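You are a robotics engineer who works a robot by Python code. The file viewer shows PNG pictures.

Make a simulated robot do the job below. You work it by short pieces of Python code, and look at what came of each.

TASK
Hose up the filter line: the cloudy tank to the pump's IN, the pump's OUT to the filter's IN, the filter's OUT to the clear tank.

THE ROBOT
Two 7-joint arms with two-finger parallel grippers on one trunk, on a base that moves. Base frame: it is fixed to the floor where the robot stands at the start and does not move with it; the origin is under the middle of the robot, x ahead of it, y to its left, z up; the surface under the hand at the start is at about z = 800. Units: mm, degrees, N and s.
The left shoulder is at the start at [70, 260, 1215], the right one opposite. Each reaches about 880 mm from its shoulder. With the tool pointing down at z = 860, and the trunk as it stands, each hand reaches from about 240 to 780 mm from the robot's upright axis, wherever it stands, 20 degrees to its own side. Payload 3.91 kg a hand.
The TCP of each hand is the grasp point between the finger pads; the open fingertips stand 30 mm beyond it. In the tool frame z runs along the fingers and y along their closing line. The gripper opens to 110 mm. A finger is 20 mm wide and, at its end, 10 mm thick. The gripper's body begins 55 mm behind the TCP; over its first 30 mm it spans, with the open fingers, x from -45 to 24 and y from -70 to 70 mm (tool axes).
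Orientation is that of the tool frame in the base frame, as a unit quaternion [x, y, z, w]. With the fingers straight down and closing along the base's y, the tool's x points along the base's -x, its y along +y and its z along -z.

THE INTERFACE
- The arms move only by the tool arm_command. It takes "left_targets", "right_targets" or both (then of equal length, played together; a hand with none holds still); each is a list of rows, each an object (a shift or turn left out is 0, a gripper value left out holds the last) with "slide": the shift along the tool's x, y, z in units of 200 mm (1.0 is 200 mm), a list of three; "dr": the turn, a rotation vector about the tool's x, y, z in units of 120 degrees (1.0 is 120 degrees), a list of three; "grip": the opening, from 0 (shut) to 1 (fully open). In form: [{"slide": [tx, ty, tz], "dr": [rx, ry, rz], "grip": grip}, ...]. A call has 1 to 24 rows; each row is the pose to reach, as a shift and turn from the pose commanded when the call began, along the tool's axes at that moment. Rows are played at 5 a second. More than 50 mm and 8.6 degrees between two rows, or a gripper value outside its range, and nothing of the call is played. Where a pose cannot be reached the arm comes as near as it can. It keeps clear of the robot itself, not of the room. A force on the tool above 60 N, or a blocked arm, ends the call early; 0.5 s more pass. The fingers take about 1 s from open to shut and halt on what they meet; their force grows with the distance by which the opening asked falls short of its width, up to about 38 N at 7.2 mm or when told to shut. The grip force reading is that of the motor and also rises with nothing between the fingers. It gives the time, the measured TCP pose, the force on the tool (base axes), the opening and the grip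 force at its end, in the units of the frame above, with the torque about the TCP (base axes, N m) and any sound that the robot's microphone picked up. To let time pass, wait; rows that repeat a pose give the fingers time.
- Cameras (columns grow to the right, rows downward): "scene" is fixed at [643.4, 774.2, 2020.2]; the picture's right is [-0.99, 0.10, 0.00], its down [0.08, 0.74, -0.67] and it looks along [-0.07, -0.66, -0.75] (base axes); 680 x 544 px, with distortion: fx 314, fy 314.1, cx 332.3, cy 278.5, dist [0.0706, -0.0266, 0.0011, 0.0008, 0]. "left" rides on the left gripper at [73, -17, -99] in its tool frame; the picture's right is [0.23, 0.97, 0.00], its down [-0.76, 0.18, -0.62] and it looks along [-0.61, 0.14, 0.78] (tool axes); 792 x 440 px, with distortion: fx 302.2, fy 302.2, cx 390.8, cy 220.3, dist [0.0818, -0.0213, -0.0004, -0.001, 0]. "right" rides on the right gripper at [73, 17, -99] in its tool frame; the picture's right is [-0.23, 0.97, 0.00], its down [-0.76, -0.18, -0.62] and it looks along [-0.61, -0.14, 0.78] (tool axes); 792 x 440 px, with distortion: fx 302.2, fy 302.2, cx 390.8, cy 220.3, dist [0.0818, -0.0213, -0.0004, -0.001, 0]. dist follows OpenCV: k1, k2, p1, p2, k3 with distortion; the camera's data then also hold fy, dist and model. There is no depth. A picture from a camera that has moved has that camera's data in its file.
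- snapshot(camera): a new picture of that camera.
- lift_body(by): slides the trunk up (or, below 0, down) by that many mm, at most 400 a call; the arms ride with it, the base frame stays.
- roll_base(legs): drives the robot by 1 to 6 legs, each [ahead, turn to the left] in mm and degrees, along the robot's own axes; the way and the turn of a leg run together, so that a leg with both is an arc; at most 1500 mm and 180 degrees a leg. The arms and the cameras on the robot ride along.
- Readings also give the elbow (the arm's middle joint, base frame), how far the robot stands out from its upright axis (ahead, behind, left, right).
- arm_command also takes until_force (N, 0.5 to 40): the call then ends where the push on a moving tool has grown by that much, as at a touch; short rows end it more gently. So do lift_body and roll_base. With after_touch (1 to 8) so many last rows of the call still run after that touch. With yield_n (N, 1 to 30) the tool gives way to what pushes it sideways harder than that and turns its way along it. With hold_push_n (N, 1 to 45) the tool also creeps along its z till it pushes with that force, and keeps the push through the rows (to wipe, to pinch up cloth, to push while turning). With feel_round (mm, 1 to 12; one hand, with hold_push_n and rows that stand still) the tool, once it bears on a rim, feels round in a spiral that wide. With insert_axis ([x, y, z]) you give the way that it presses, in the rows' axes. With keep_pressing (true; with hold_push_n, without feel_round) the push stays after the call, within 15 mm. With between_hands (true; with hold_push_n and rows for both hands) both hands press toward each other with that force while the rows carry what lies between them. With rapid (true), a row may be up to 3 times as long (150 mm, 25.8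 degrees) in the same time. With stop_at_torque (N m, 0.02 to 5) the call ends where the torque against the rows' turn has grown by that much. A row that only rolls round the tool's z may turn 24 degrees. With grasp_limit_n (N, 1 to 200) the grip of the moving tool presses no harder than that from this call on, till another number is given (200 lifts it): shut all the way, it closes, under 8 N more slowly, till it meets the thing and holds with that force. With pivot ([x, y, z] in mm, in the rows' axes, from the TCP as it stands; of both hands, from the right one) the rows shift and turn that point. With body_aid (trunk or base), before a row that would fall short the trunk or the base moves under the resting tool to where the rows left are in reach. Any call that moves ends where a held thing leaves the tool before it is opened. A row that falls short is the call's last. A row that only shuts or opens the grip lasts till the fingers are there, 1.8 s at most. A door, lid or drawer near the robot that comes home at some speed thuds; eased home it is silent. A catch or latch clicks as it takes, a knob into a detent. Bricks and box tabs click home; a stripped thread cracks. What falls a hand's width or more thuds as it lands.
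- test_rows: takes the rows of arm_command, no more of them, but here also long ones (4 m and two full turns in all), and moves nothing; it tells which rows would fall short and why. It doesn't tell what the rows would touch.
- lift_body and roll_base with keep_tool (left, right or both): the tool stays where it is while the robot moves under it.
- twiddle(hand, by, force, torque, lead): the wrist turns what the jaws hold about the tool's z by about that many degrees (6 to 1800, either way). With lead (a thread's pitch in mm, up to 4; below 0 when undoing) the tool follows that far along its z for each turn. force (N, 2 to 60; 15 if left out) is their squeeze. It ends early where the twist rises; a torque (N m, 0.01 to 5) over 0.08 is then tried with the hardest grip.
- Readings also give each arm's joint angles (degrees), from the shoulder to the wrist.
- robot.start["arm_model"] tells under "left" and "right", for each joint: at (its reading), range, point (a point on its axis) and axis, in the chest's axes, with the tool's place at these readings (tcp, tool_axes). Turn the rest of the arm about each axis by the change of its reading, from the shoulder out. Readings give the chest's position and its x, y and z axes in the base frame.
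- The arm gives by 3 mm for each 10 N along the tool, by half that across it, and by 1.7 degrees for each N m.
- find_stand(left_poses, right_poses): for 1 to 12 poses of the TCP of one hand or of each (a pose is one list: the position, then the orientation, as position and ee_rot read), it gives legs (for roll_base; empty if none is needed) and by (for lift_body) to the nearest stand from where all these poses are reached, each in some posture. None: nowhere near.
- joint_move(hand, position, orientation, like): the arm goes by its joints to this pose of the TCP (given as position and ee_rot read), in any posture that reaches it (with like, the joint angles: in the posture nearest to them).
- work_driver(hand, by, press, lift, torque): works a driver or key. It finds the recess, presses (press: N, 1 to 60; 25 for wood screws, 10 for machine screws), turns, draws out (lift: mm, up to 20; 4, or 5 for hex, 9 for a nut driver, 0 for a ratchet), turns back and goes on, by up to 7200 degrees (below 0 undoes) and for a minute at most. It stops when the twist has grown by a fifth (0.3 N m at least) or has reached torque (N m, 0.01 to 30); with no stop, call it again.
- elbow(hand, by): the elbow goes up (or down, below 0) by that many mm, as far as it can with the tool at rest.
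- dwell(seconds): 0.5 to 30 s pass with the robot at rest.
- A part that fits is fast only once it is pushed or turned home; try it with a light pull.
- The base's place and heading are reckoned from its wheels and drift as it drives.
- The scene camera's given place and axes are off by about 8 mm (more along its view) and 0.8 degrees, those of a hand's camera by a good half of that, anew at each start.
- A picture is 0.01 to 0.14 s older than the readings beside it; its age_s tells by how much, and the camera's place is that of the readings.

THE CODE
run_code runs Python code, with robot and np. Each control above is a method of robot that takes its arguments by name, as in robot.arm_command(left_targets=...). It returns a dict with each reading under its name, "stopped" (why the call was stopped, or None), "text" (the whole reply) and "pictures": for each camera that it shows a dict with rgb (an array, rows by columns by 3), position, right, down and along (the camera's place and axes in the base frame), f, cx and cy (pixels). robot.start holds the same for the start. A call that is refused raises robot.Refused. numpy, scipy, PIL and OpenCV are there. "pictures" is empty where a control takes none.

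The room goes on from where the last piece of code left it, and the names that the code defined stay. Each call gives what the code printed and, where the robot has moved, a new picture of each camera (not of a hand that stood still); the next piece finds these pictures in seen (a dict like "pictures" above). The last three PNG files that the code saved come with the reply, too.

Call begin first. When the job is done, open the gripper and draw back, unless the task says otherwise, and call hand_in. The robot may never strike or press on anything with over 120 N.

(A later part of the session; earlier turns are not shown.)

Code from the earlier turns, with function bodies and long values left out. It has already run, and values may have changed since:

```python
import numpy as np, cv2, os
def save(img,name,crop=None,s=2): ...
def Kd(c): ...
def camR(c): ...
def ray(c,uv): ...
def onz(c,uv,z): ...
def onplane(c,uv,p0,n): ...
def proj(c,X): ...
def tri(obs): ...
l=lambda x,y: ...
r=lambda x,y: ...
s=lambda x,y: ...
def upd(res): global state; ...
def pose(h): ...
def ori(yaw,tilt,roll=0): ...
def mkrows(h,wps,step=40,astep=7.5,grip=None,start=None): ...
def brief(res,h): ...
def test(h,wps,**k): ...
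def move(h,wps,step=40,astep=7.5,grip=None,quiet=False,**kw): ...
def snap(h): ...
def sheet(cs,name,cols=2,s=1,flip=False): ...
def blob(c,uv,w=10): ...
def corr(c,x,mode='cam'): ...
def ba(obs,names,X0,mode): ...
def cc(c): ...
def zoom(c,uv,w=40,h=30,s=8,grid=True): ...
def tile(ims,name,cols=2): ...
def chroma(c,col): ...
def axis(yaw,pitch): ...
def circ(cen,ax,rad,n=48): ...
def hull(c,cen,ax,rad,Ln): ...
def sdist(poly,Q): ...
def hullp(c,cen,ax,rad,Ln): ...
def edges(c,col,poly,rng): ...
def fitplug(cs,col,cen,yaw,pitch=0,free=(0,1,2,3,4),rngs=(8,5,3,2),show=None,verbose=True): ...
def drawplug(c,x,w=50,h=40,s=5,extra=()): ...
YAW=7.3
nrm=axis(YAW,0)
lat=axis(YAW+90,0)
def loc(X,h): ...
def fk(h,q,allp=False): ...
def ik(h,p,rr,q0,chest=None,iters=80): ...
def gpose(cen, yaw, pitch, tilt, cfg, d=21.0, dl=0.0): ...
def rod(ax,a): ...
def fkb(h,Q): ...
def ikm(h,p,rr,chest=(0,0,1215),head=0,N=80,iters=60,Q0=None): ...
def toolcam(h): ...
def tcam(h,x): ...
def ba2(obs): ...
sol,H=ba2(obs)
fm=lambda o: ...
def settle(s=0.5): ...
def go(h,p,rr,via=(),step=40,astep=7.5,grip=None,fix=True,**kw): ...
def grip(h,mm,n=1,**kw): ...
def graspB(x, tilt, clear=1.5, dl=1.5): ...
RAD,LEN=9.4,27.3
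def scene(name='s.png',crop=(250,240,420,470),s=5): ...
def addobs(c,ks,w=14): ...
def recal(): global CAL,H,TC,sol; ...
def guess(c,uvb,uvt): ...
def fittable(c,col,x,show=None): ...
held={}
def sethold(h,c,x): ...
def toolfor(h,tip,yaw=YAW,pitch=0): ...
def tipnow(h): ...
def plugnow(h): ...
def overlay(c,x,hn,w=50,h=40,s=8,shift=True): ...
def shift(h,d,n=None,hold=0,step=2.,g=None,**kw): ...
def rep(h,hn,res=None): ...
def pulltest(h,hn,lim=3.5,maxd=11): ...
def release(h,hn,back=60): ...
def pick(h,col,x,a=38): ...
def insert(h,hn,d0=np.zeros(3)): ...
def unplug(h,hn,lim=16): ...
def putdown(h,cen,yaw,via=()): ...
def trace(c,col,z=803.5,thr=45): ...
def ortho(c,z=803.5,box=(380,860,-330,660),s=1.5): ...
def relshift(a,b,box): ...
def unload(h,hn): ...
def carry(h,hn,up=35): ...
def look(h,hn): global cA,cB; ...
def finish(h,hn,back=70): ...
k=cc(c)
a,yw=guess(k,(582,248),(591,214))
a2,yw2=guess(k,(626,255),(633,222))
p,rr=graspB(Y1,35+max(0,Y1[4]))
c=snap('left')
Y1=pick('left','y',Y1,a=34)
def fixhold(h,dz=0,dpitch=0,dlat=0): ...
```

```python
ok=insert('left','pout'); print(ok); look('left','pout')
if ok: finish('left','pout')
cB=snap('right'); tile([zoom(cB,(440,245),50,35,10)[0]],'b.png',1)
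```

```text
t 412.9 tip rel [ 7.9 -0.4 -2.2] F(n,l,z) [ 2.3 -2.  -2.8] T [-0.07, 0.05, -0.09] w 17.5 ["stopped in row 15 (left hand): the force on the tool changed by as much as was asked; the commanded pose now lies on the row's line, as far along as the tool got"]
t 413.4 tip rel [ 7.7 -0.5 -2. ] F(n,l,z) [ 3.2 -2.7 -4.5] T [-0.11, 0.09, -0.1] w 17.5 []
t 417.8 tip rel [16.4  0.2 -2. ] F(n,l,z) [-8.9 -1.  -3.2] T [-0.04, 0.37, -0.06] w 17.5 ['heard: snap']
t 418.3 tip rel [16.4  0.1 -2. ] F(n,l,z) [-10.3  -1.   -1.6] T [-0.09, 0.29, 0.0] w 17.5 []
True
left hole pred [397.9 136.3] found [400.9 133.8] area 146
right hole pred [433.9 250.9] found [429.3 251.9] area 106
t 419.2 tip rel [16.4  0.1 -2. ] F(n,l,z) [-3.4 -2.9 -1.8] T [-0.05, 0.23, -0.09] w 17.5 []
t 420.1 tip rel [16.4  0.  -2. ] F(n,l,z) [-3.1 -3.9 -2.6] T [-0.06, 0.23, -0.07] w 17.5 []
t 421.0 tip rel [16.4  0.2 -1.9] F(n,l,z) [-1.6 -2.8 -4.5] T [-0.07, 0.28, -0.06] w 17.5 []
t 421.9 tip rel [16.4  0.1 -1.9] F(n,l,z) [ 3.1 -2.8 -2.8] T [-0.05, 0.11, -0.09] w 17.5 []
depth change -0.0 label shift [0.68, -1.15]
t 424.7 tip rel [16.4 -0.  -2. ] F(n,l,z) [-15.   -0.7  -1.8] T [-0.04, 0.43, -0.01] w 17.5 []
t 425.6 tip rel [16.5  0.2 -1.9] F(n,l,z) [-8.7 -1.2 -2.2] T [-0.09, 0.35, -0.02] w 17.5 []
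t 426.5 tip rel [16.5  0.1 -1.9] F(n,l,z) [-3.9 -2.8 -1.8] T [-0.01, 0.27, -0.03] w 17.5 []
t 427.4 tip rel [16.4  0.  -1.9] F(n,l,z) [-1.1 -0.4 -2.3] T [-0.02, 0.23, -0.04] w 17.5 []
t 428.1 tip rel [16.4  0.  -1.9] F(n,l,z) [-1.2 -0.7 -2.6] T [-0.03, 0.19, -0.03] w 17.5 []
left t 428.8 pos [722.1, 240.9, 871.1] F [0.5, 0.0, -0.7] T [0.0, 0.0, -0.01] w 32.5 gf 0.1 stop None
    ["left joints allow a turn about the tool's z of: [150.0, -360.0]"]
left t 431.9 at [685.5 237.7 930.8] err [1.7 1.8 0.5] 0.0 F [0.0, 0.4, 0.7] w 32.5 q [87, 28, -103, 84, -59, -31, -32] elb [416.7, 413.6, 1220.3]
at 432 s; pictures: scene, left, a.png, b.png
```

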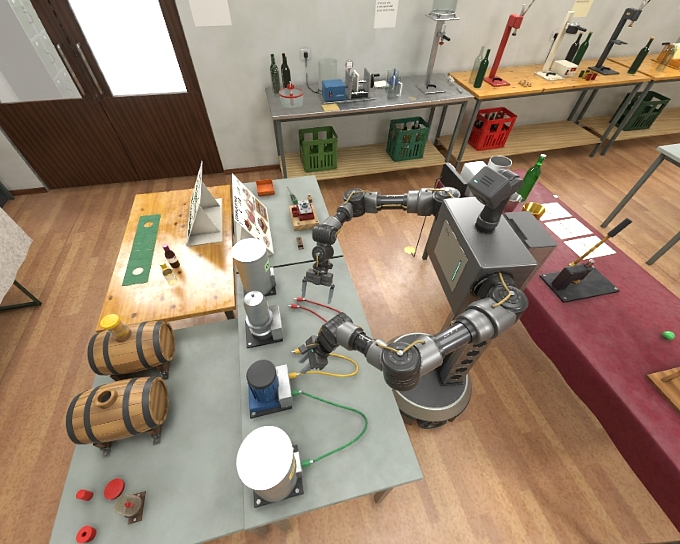

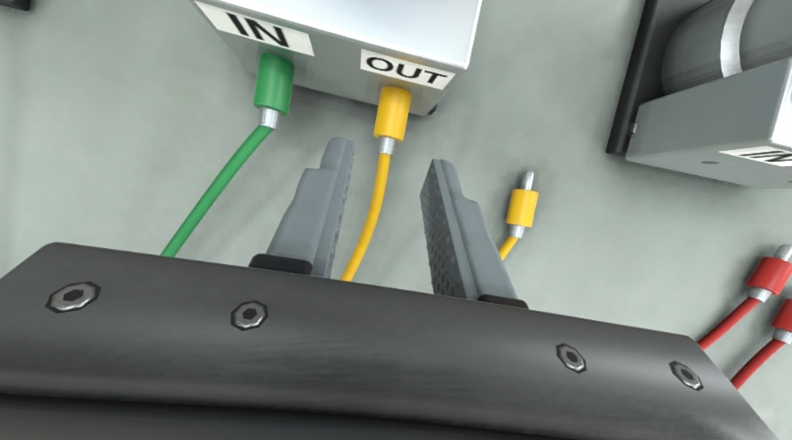

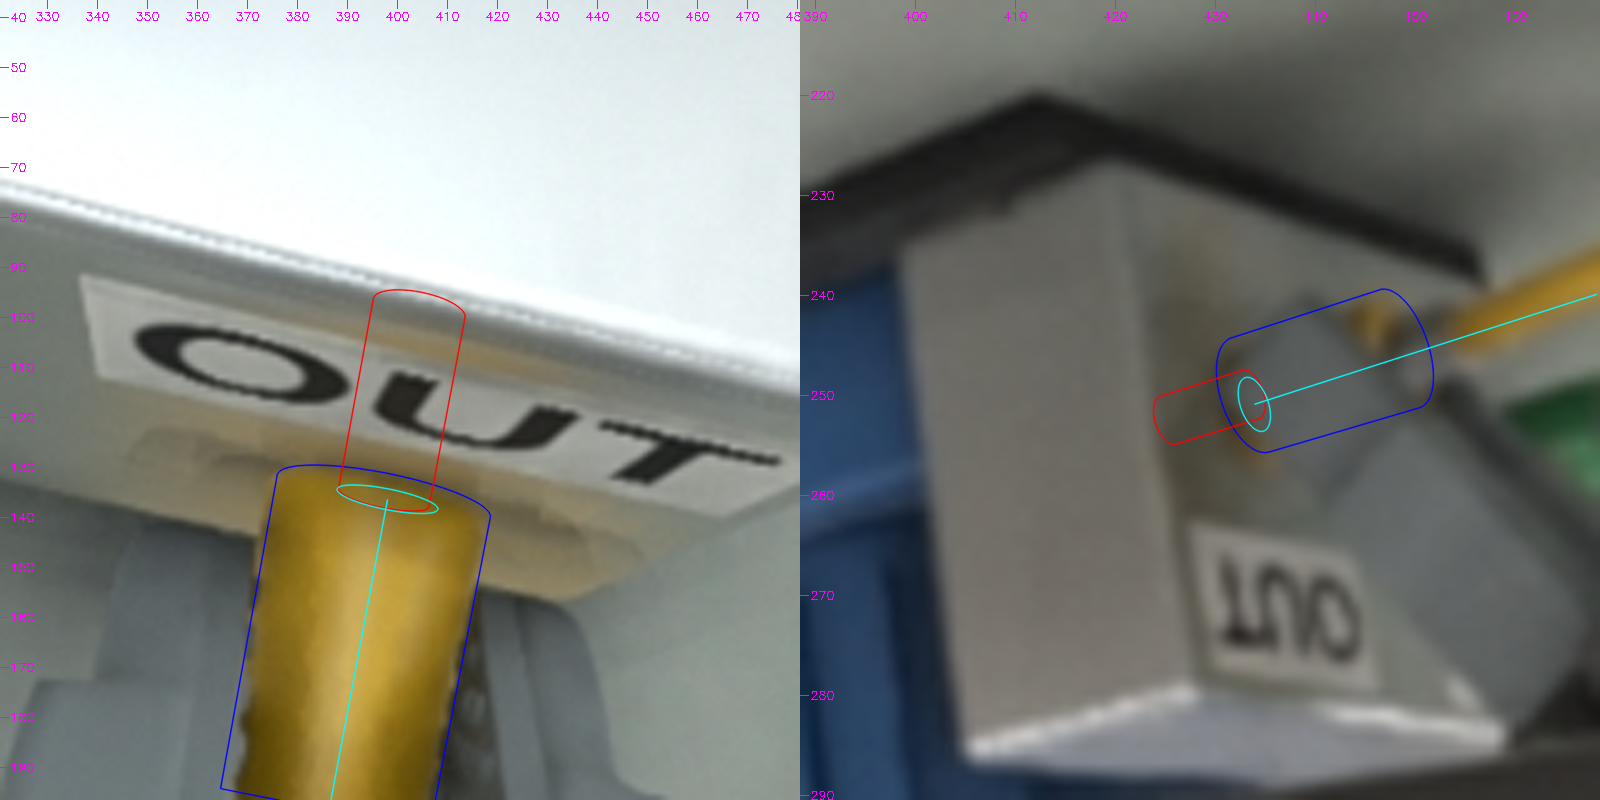

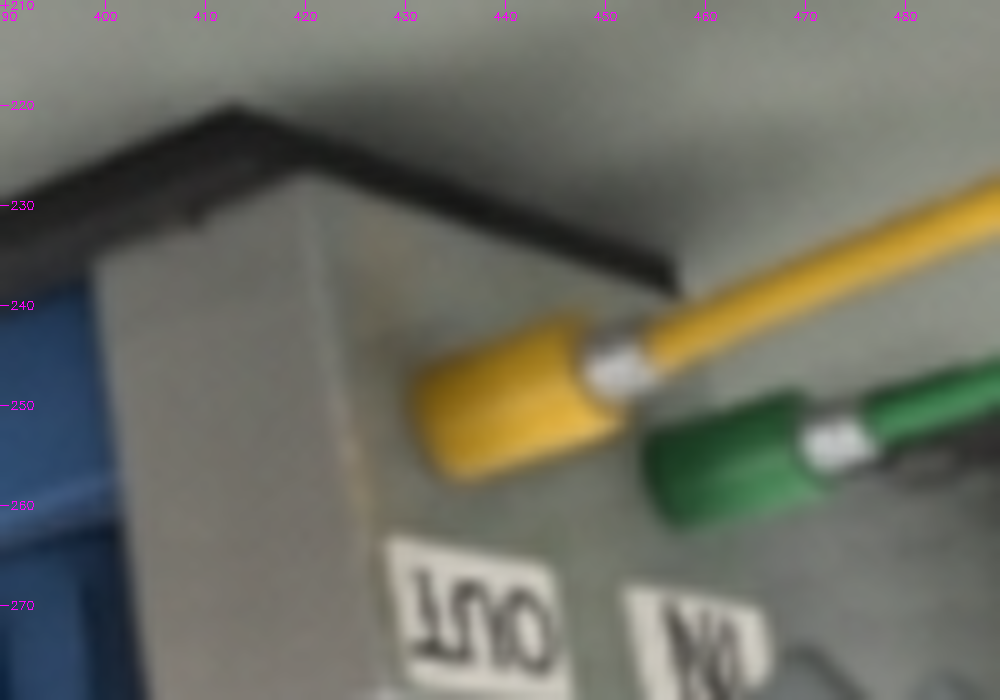

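```python
c=snap('left'); k=cc(c); a,yw=guess(k,(522,208),(529,172))
Y2=fittable(k,'y',np.r_[a,yw,3,RAD,LEN])
go('right',np.array([640,-215,930.]),ori(62,28),fix=False)
p,rr=graspB(Y2,36+max(0,Y2[4]))
pi_,ri_=gpose(H['fin']-nrm*13.5,YAW,0,36,'B',d=25)
test('left',[(p+[0,0,45],rr),(p,rr),(p+[0,0,35],rr),(pi_-nrm*50,ri_),(pi_+nrm*8,ri_)])
go('left',p+[0,0,45],rr,via=[(np.array([680,180,925.]),None)],grip=34/110,step=25)
c=snap('left'); Y2=fittable(cc(c),'y',Y2,'a.png')
cR=snap('right'); x=fitplug([cc(cR)],'y',Y2[:3],Y2[3],Y2[4],free=(0,2,4),rngs=(5,3,2),show='b.png')
```

```text
plug [717.0, 119.6, 809.8, 7.0, -1.8, 9.4, 27.3] med 0.03 n [81]
right t 433.7 at [ 640.1 -217.1  930.9] err [ 0.1 -2.1  0.9] 0.39 F [0.0, 0.3, -0.5] w 110.1 q [80, 37, -86, 79, -60, 2, 69] elb [385.4, -461.7, 1185.7]
pad on axis from -10.0 to 7.0 plug centre in tool [-1.9 -0.  25.6]
every row is in reach
left t 437.2 at [703.6 117.5 877.5] err [-0.  -0.5  0.9] 0.48 F [0.5, 0.2, -0.1] w 34.4 q [81, 10, -105, 67, -54, -34, -31] elb [442.0, 296.4, 1181.3]
plug [715.6, 119.8, 809.9, 7.9, -2.0, 9.4, 27.3] med 0.02 n [106]
plug [717.3, 119.8, 810.1, 7.9, -0.0, 9.4, 27.3] med 0.24 n [36]
at 437 s; pictures: scene, right, left, a.png, b.png
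```

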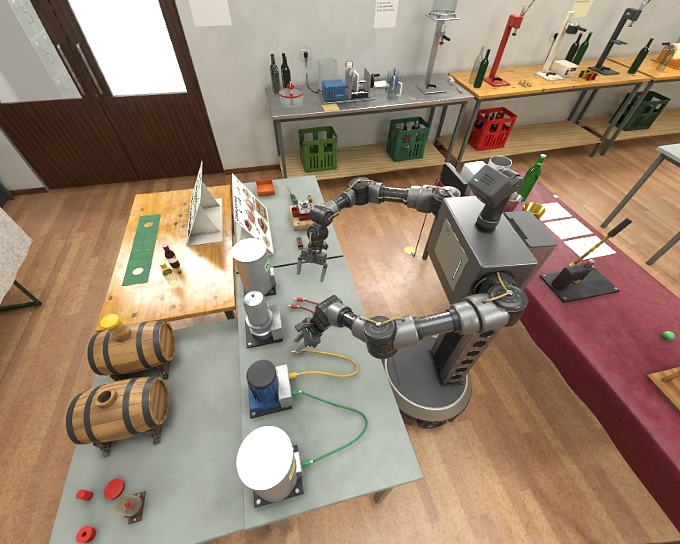

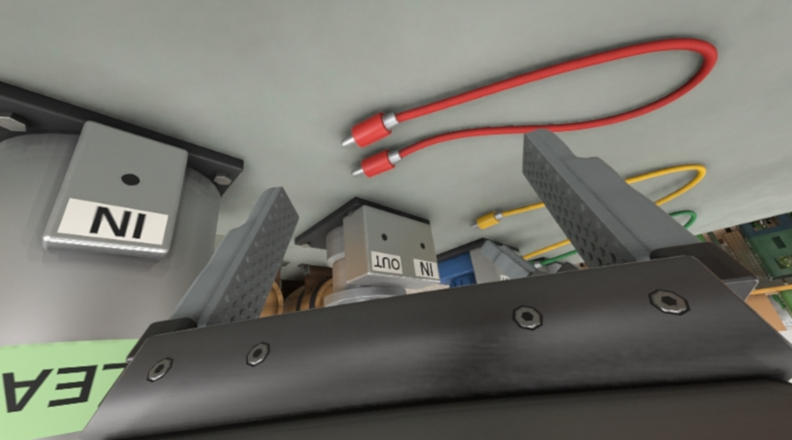

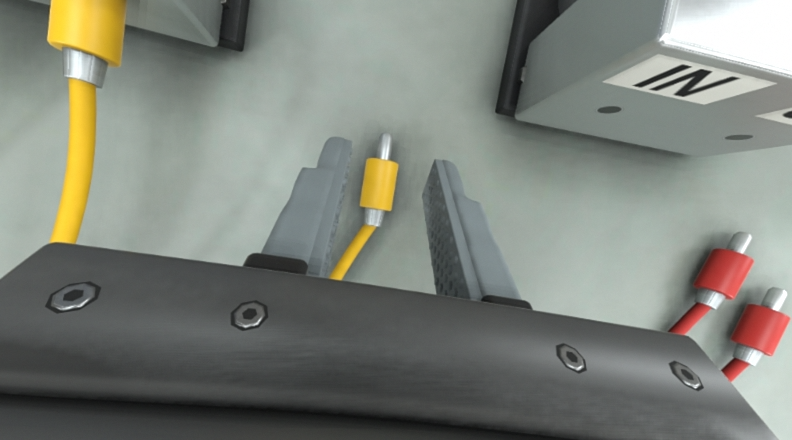

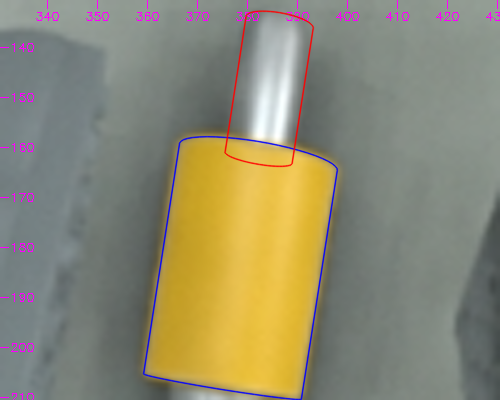

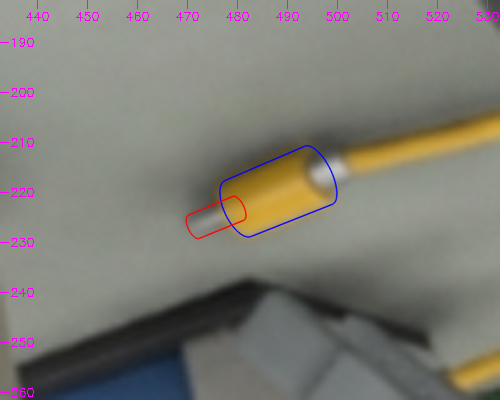

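```python
Y2[4]=0
Y2=pick('left','y',Y2,a=36)
if Y2[4]<0: fixhold('left',809.4-Y2[2],-Y2[4])
carry('left','fin'); look('left','fin')
```

```text
pad on axis from -11.25 to 6.75 plug centre in tool [-0.9  0.  25.9]
left t 439.4 at [701.  116.4 843.8] err [-0.2 -1.4 -1.5] 0.39 F [0.5, -0.7, 0.1] w 34.4 q [78, 9, -106, 64, -50, -35, -32] elb [439.4, 289.5, 1159.5]
left t 441.3 at [700.4 116.5 832.7] err [-0.8 -1.3  1.4] 0.29 F [0.4, -0.3, -0.1] w 34.4 q [76, 8, -107, 62, -48, -35, -34] elb [437.0, 284.9, 1151.9]
plug [716.7, 119.0, 809.9, 7.9, -1.7, 9.4, 27.3] med 0.18 n [142]
in tool [ 0.  -0.2 28.1]
left t 442.1 pos [700.6, 116.5, 832.3] F [0.5, 0.5, -0.3] T [0.02, 0.02, 0.0] w 17.2 gf 38.3 stop None
    ["left joints allow a turn about the tool's z of: [170.0, -350.0]"]
left t 442.6 pos [700.5, 116.4, 832.5] F [0.3, 0.2, 0.1] T [0.01, -0.02, 0.0] w 17.3 gf 38.0 stop None
held [ 0.   0.  28.1] tilt 37.59955174877022
[-0.3  0.  28.6] 35.86993269987996
every row is in reach
left t 445.7 at [697.9  18.2 873.1] err [-1.6  1.6 -1.2] 0.46 F [-1.0, 0.6, -0.1] w 17.3 q [78, -4, -102, 53, -56, -35, -30] elb [436.0, 204.8, 1167.1]
left t 448.9 at [725.7  20.1 874.7] err [-0.6  0.   0.4] 0.32 F [0.2, -0.8, -1.2] w 17.3 q [78, -7, -103, 43, -53, -30, -37] elb [432.6, 185.4, 1167.4]
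t 448.9 tip rel [-8.5 -0.1  0.5] F(n,l,z) [ 0.1 -0.8 -1.2] T [0.0, 0.03, -0.04] w 17.3 []
left hole pred [404.9  83. ] found [404.6  82.3] area 133
right hole pred [423.2 245.4] found [422.3 245.4] area 21
at 449 s; pictures: scene, left, a.png
```

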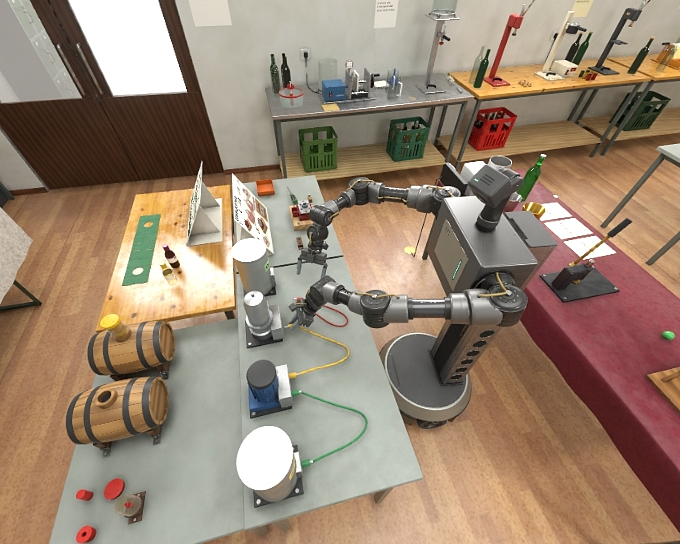

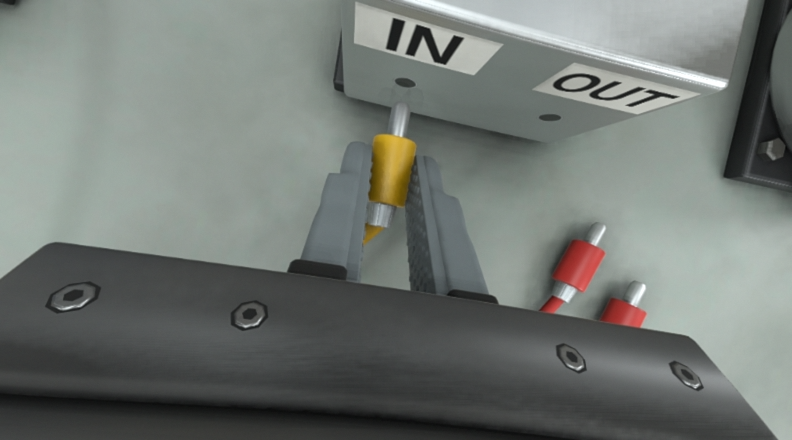

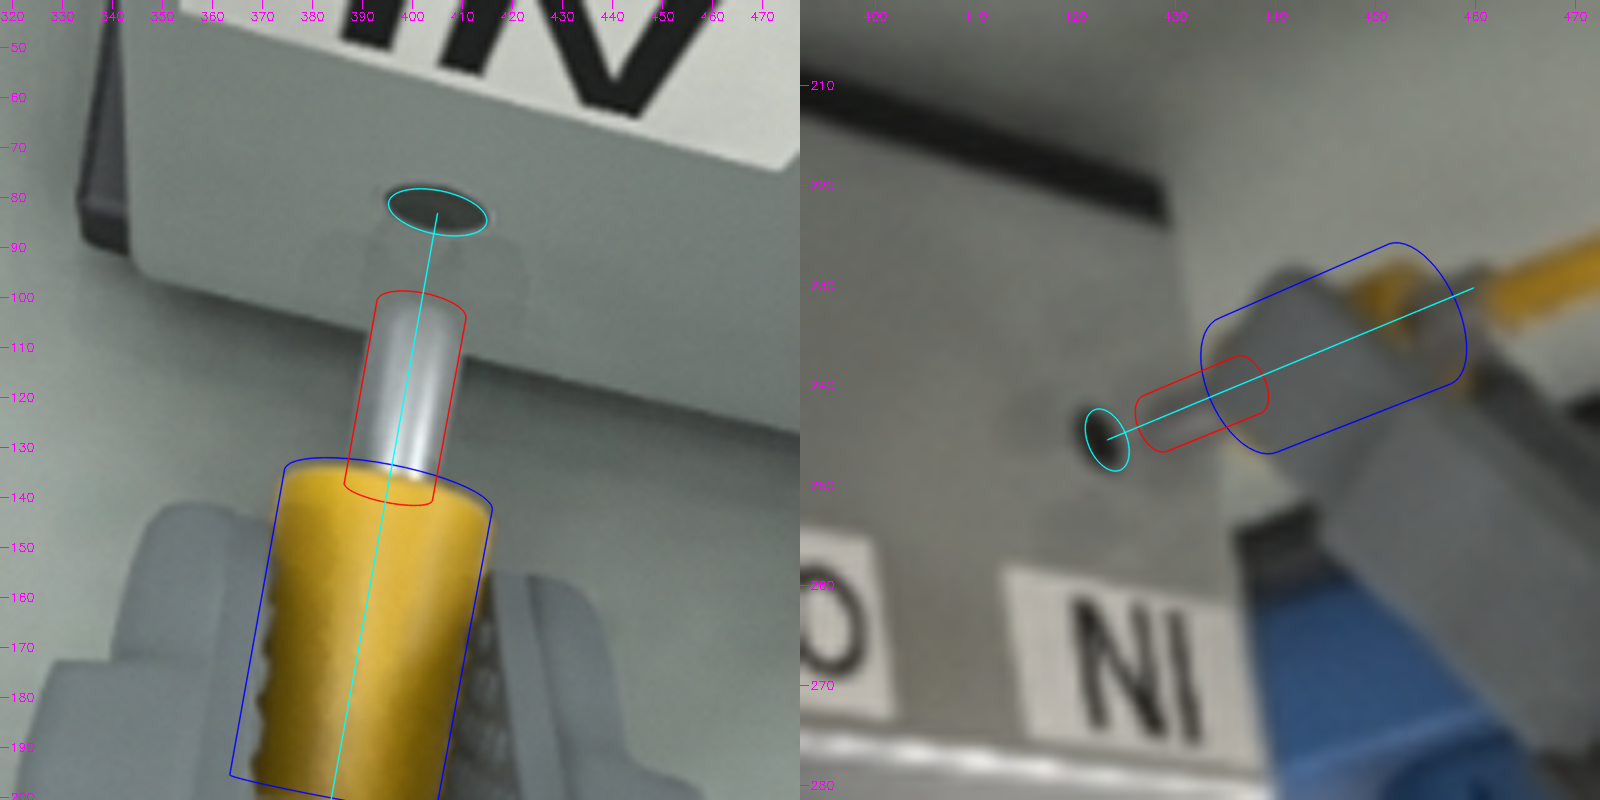

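```python
shift('left',np.array([0,0,-1.2])+nrm*3+lat*0.2,n=2,hold=1); settle(); rep('left','fin')
ok=insert('left','fin'); print(ok); look('left','fin')
if ok: finish('left','fin')
cB=snap('right'); tile([zoom(cB,(430,240),50,35,10)[0]],'b.png',1)
```

```text
t 450.2 tip rel [-5.9  0.4 -0.1] F(n,l,z) [-0.3  0.2 -0.3] T [0.01, -0.02, 0.03] w 17.3 []
t 453.9 tip rel [ 9.4  0.2 -1.8] F(n,l,z) [ 1.3 -0.7 -1.5] T [0.0, 0.06, -0.08] w 17.3 ["stopped in row 16 (left hand): the force on the tool changed by as much as was asked; the commanded pose now lies on the row's line, as far along as the tool got"]
t 454.5 tip rel [ 9.4  0.4 -1.8] F(n,l,z) [ 2.1 -1.1 -1.3] T [-0.04, 0.08, -0.09] w 17.3 []
t 458.4 tip rel [13.1  1.  -2. ] F(n,l,z) [-15.8   2.9  -3.5] T [0.01, 0.46, 0.11] w 17.6 []
t 458.9 tip rel [13.3  1.  -2. ] F(n,l,z) [-15.8   2.5  -3.6] T [-0.01, 0.45, 0.11] w 17.6 []
False
left hole pred [399.1 132.4] found [403.  134.2] area 27
right hole pred [422.2 244.8] found [418.9 244.3] area 50
at 459 s; pictures: scene, left, a.png, b.png
```

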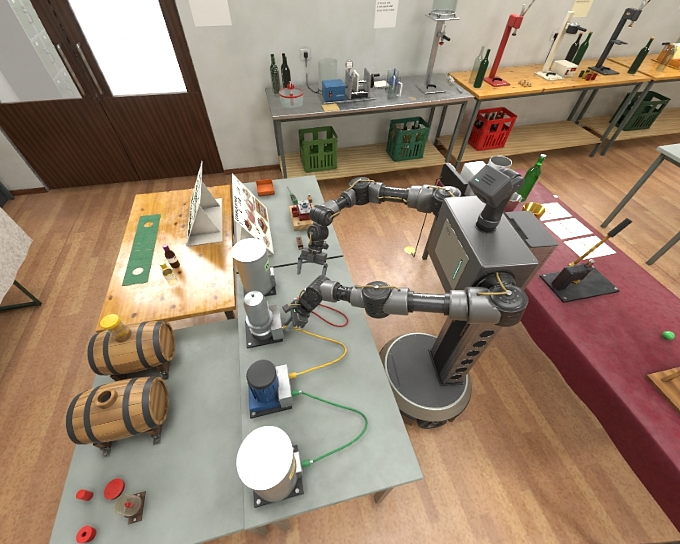

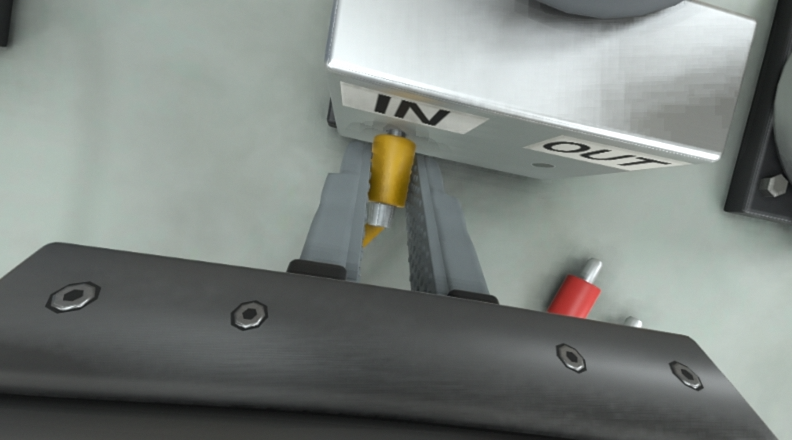

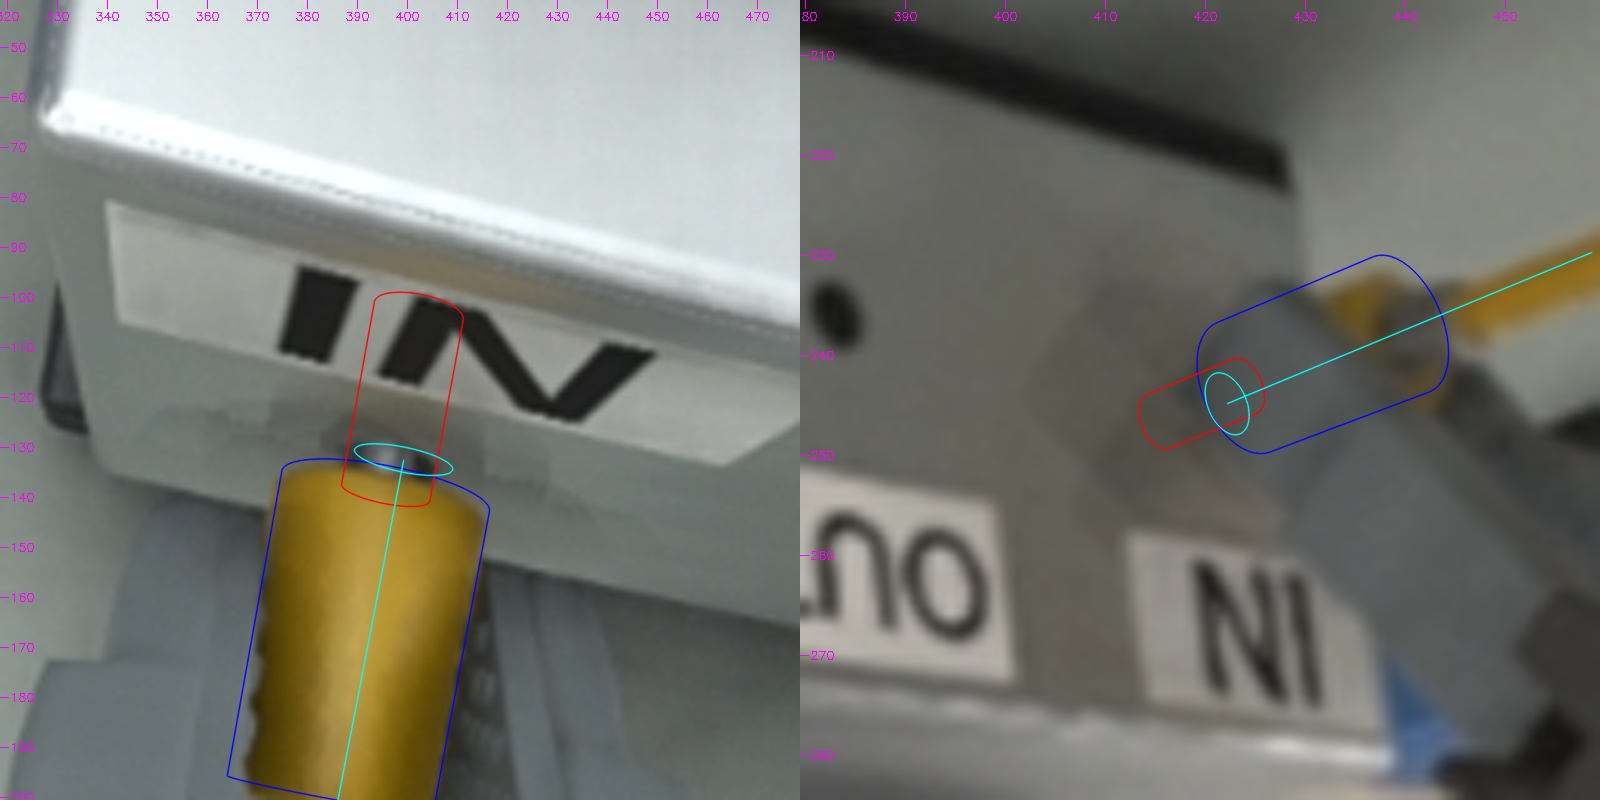

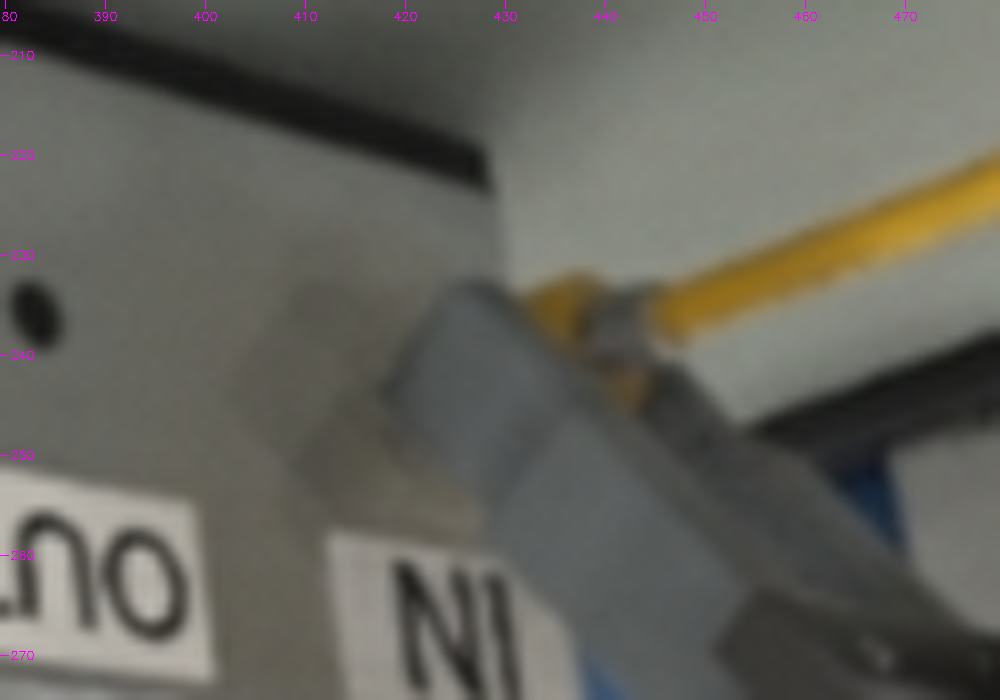

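```python
res=shift('left',nrm*4.5+np.array([0,0,-0.7])+lat*0.4,step=0.6,hold=2,until_force=12); rep('left','fin',res); ok='snap' in res['text']
settle(); rep('left','fin'); look('left','fin')
```

```text
t 461.0 tip rel [16.6  0.1 -1.8] F(n,l,z) [-17.3   1.9  -5.2] T [-0.01, 0.39, 0.07] w 17.5 ['heard: snap']
t 461.5 tip rel [16.6 -0.  -1.8] F(n,l,z) [-17.9   2.7  -4.3] T [0.03, 0.4, 0.04] w 17.5 []
left hole pred [395.3 140.1] found [401.1 140.3] area 172
right hole pred [422.1 244.8] found [417.3 246. ] area 86
at 462 s; pictures: scene, left, a.png
```

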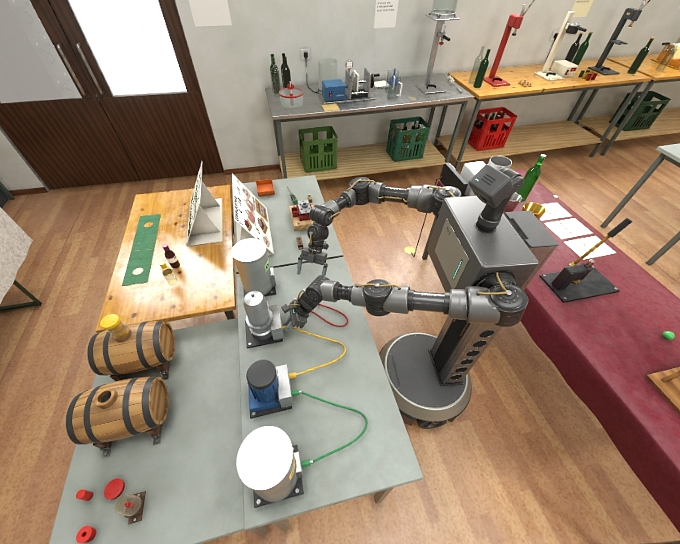

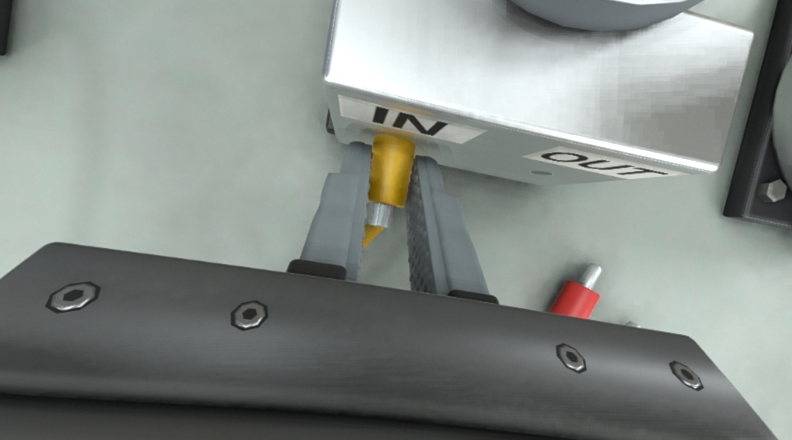

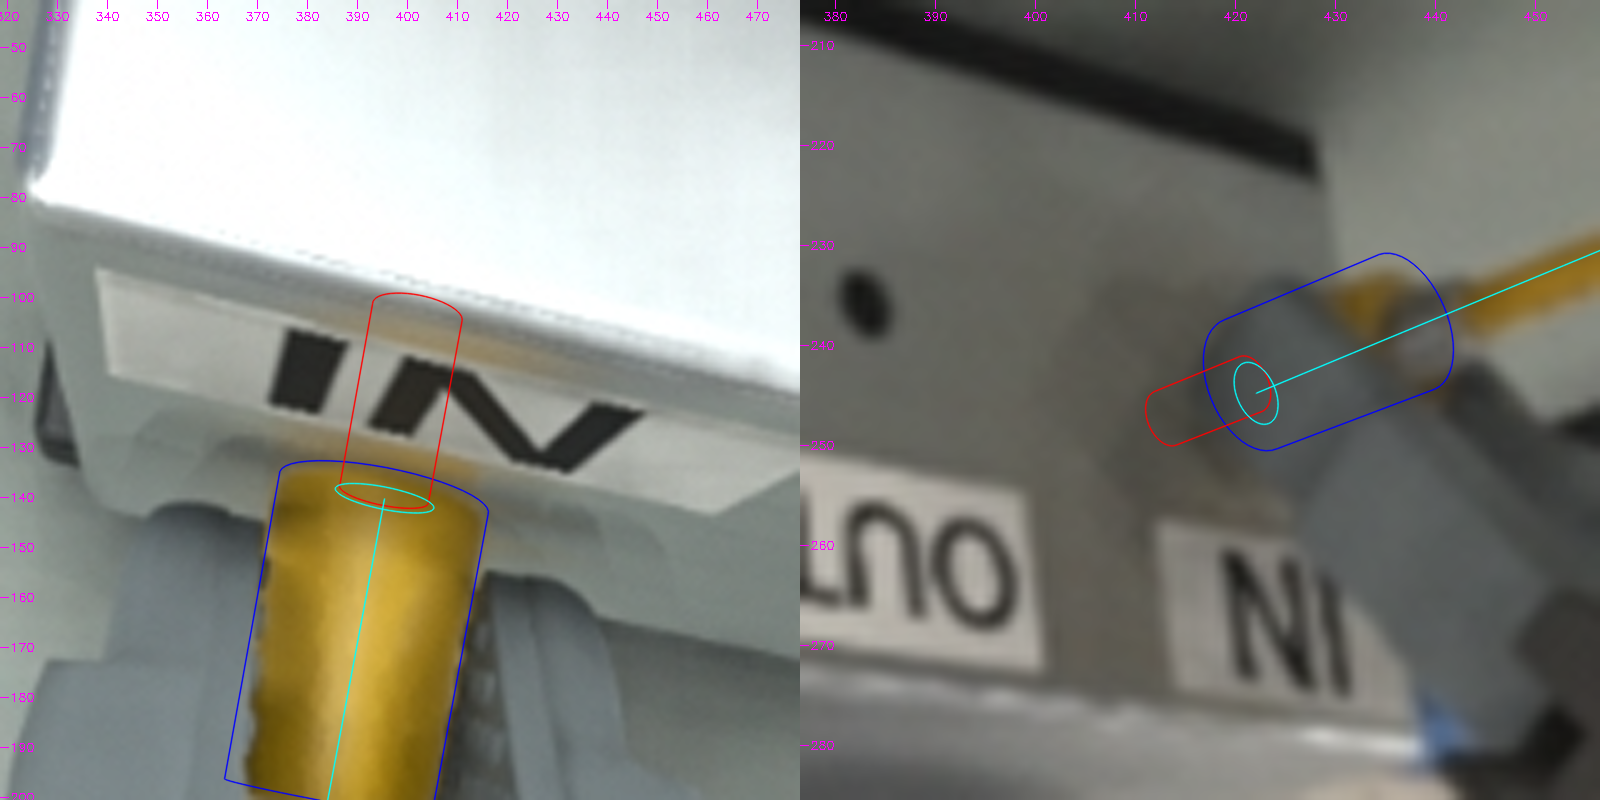

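```python
finish('left','fin')
cB=snap('right'); tile([zoom(cB,(430,240),50,35,10)[0]],'b.png',1)
cS=snap('left'); save(cS,'c.png',(200,0,792,330),2)
test('left',[((640,130,950),ori(7,30,180)),((620,160,960),ori(60,0,180)),((650,150,925),ori(-58,25))])
```

```text
t 462.4 tip rel [16.7 -0.  -1.7] F(n,l,z) [-14.3   2.5  -3.4] T [0.01, 0.38, 0.02] w 17.5 []
t 463.3 tip rel [16.7  0.  -1.8] F(n,l,z) [-7.6 -0.1 -5. ] T [0.01, 0.22, 0.03] w 17.5 []
t 464.2 tip rel [16.7  0.1 -1.7] F(n,l,z) [-2.9 -0.3 -1.8] T [-0.01, 0.13, -0.03] w 17.5 []
t 465.1 tip rel [16.7  0.1 -1.6] F(n,l,z) [ 0.9 -1.6 -4.3] T [-0.04, 0.06, -0.06] w 17.5 []
t 466.0 tip rel [16.5 -0.4 -1.6] F(n,l,z) [ 3.3 -2.  -2. ] T [-0.02, 0.01, -0.07] w 17.5 []
depth change -0.1 label shift [0.95, -2.11]
t 468.8 tip rel [16.5 -0.7 -1.8] F(n,l,z) [-13.9   1.7  -3.1] T [-0.03, 0.26, 0.0] w 17.5 []
t 469.7 tip rel [16.5 -0.6 -1.7] F(n,l,z) [-6.8  1.1 -3.6] T [0.01, 0.15, 0.0] w 17.5 []
t 470.6 tip rel [16.5 -0.6 -1.6] F(n,l,z) [-2.5 -2.  -2.7] T [0.01, 0.09, -0.06] w 17.5 []
t 471.3 tip rel [16.5 -0.7 -1.6] F(n,l,z) [-1.7 -1.9 -2.1] T [-0.03, 0.09, -0.08] w 17.5 []
left t 472.1 pos [751.0, 23.7, 871.6] F [0.2, -0.4, -0.3] T [-0.02, -0.01, 0.0] w 32.5 gf 0.1 stop None
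    ["left joints allow a turn about the tool's z of: [160.0, -290.0]"]
left t 475.2 at [716.1  17.1 933.1] err [ 3.5 -1.6  2.1] 0.16 F [0.5, 0.0, -0.5] w 32.5 q [84, -5, -98, 52, -62, -32, -31] elb [443.4, 201.0, 1199.6]
every row is in reach
at 475 s; pictures: scene, left, b.png, c.png
```

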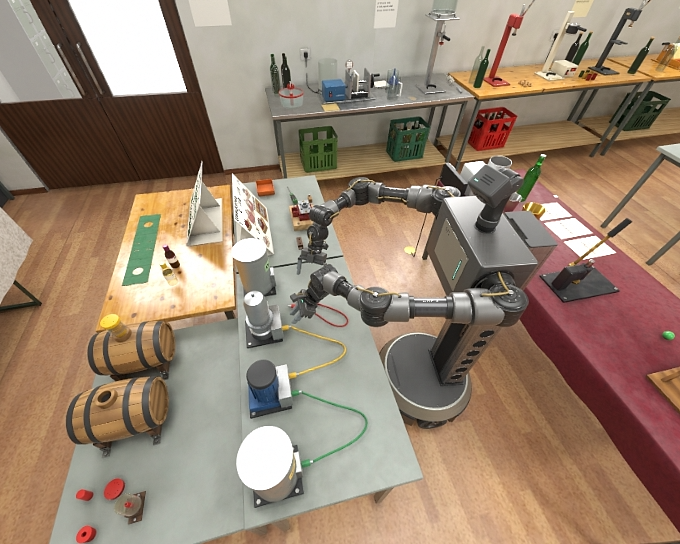

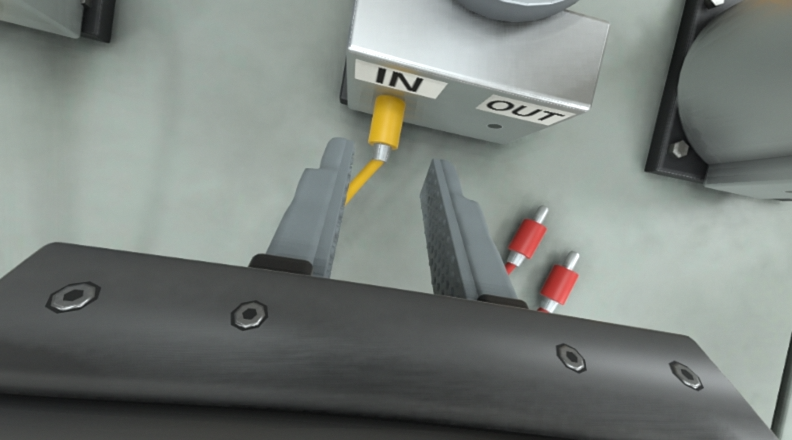

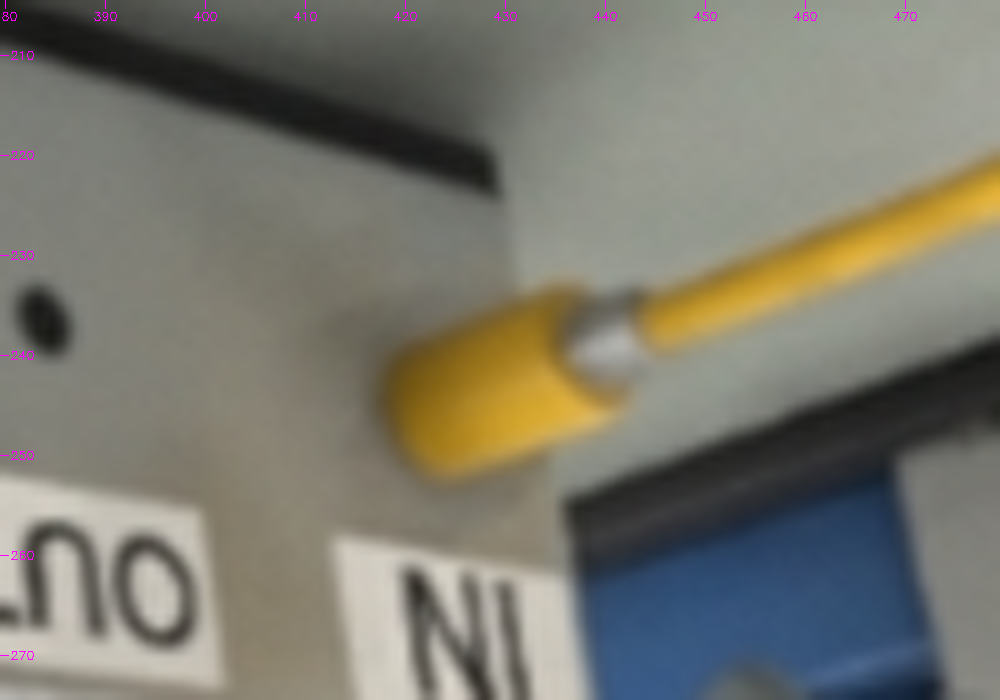

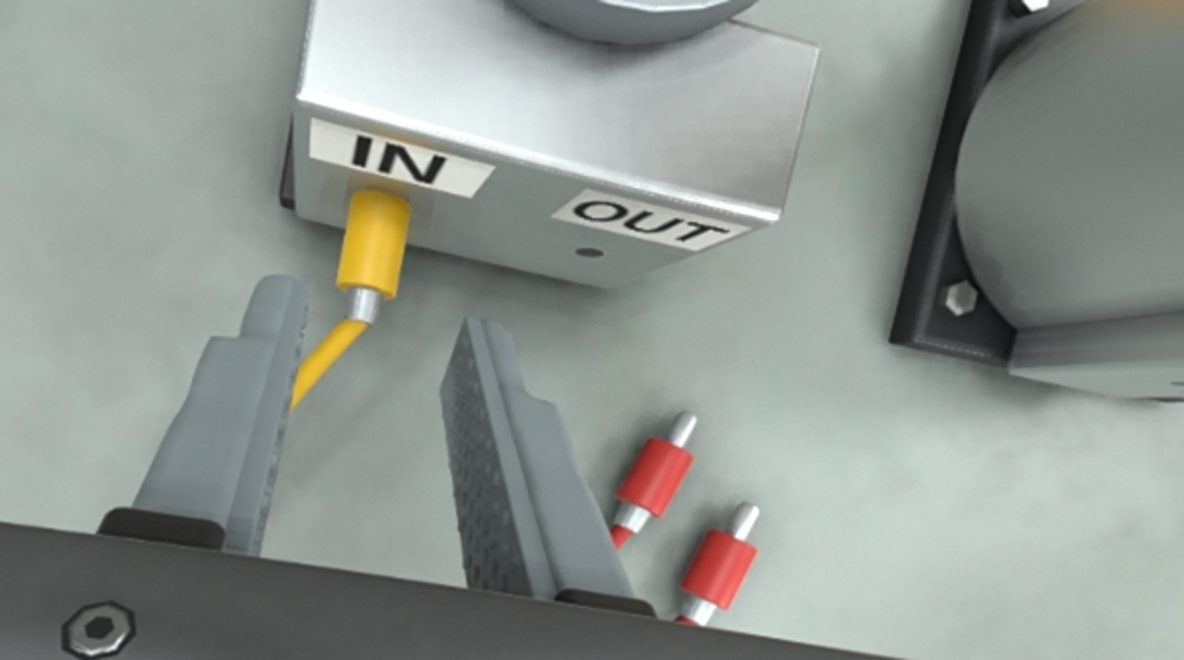

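```python
k=cc(cS); a,yw=guess(k,(528,238),(544,208)); R1=fittable(k,'r',np.r_[a,yw,2,RAD,LEN])
a,yw=guess(k,(560,284),(574,253)); R2=fittable(k,'r',np.r_[a,yw,2,RAD,LEN])
go('left',np.array([620,160,960.]),ori(60,0,180),via=[((640,130,950),ori(7,30,180))],fix=False)
go('left',np.array([650,140,925.]),ori(-58,26),grip=1.0,fix=False)
p,rr=graspB(R1,36+max(0,R1[4]))
test('right',[((630,-190,950),ori(-70,0,180)),(p+[0,0,45],rr),(p,rr)])
go('right',np.array([630,-190,950.]),ori(-70,0,180),grip=28/110,fix=False)
go('right',p+[0,0,45],rr,step=25)
c=snap('right'); R1=fittable(cc(c),'r',R1,'a.png')
cL=snap('left'); x=fitplug([cc(cL)],'r',R1[:3],R1[3],R1[4],free=(0,2,4),rngs=(5,3,2),show='b.png')
```

```text
plug [730.0, -114.2, 810.5, -8.8, 4.8, 9.4, 27.3] med 0.27 n [80]
plug [701.6, -153.9, 809.5, -10.1, -0.8, 9.4, 27.3] med 0.23 n [80]
left t 478.8 at [617.9 161.3 957.4] err [-2.1  1.3 -2.6] 0.1 F [-0.2, 0.4, -0.1] w 32.5 q [91, 14, -96, 65, -85, 3, 22] elb [446.5, 319.8, 1245.6]
left t 481.6 at [649.  139.7 926.8] err [-1.  -0.3  1.8] 0.44 F [0.7, -0.7, -0.4] w 110.1 q [80, 26, -86, 76, -61, -4, 78] elb [416.6, 401.9, 1184.6]
pad on axis from -10.75 to 7.5 plug centre in tool [-1.3 -0.  25.6]
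every row is in reach
right t 484.4 at [ 630.2 -190.3  948.7] err [ 0.2 -0.3 -1.3] 0.25 F [-0.2, -0.6, 0.5] w 27.9 q [98, 14, -114, 66, -72, 16, 33] elb [439.4, -326.7, 1274.3]
right t 488.6 at [ 714.3 -111.2  876.8] err [-0.1  0.6  1.1] 0.18 F [-1.6, 0.2, -0.3] w 27.9 q [88, 4, -124, 68, -47, -29, -15] elb [450.5, -258.3, 1213.5]
plug [728.7, -114.8, 809.6, -11.6, 0.2, 9.4, 27.3] med 0.09 n [100]
plug [728.9, -114.8, 809.5, -11.6, -0.1, 9.4, 27.3] med 0.23 n [43]
at 489 s; pictures: scene, right, left, a.png, b.png
```

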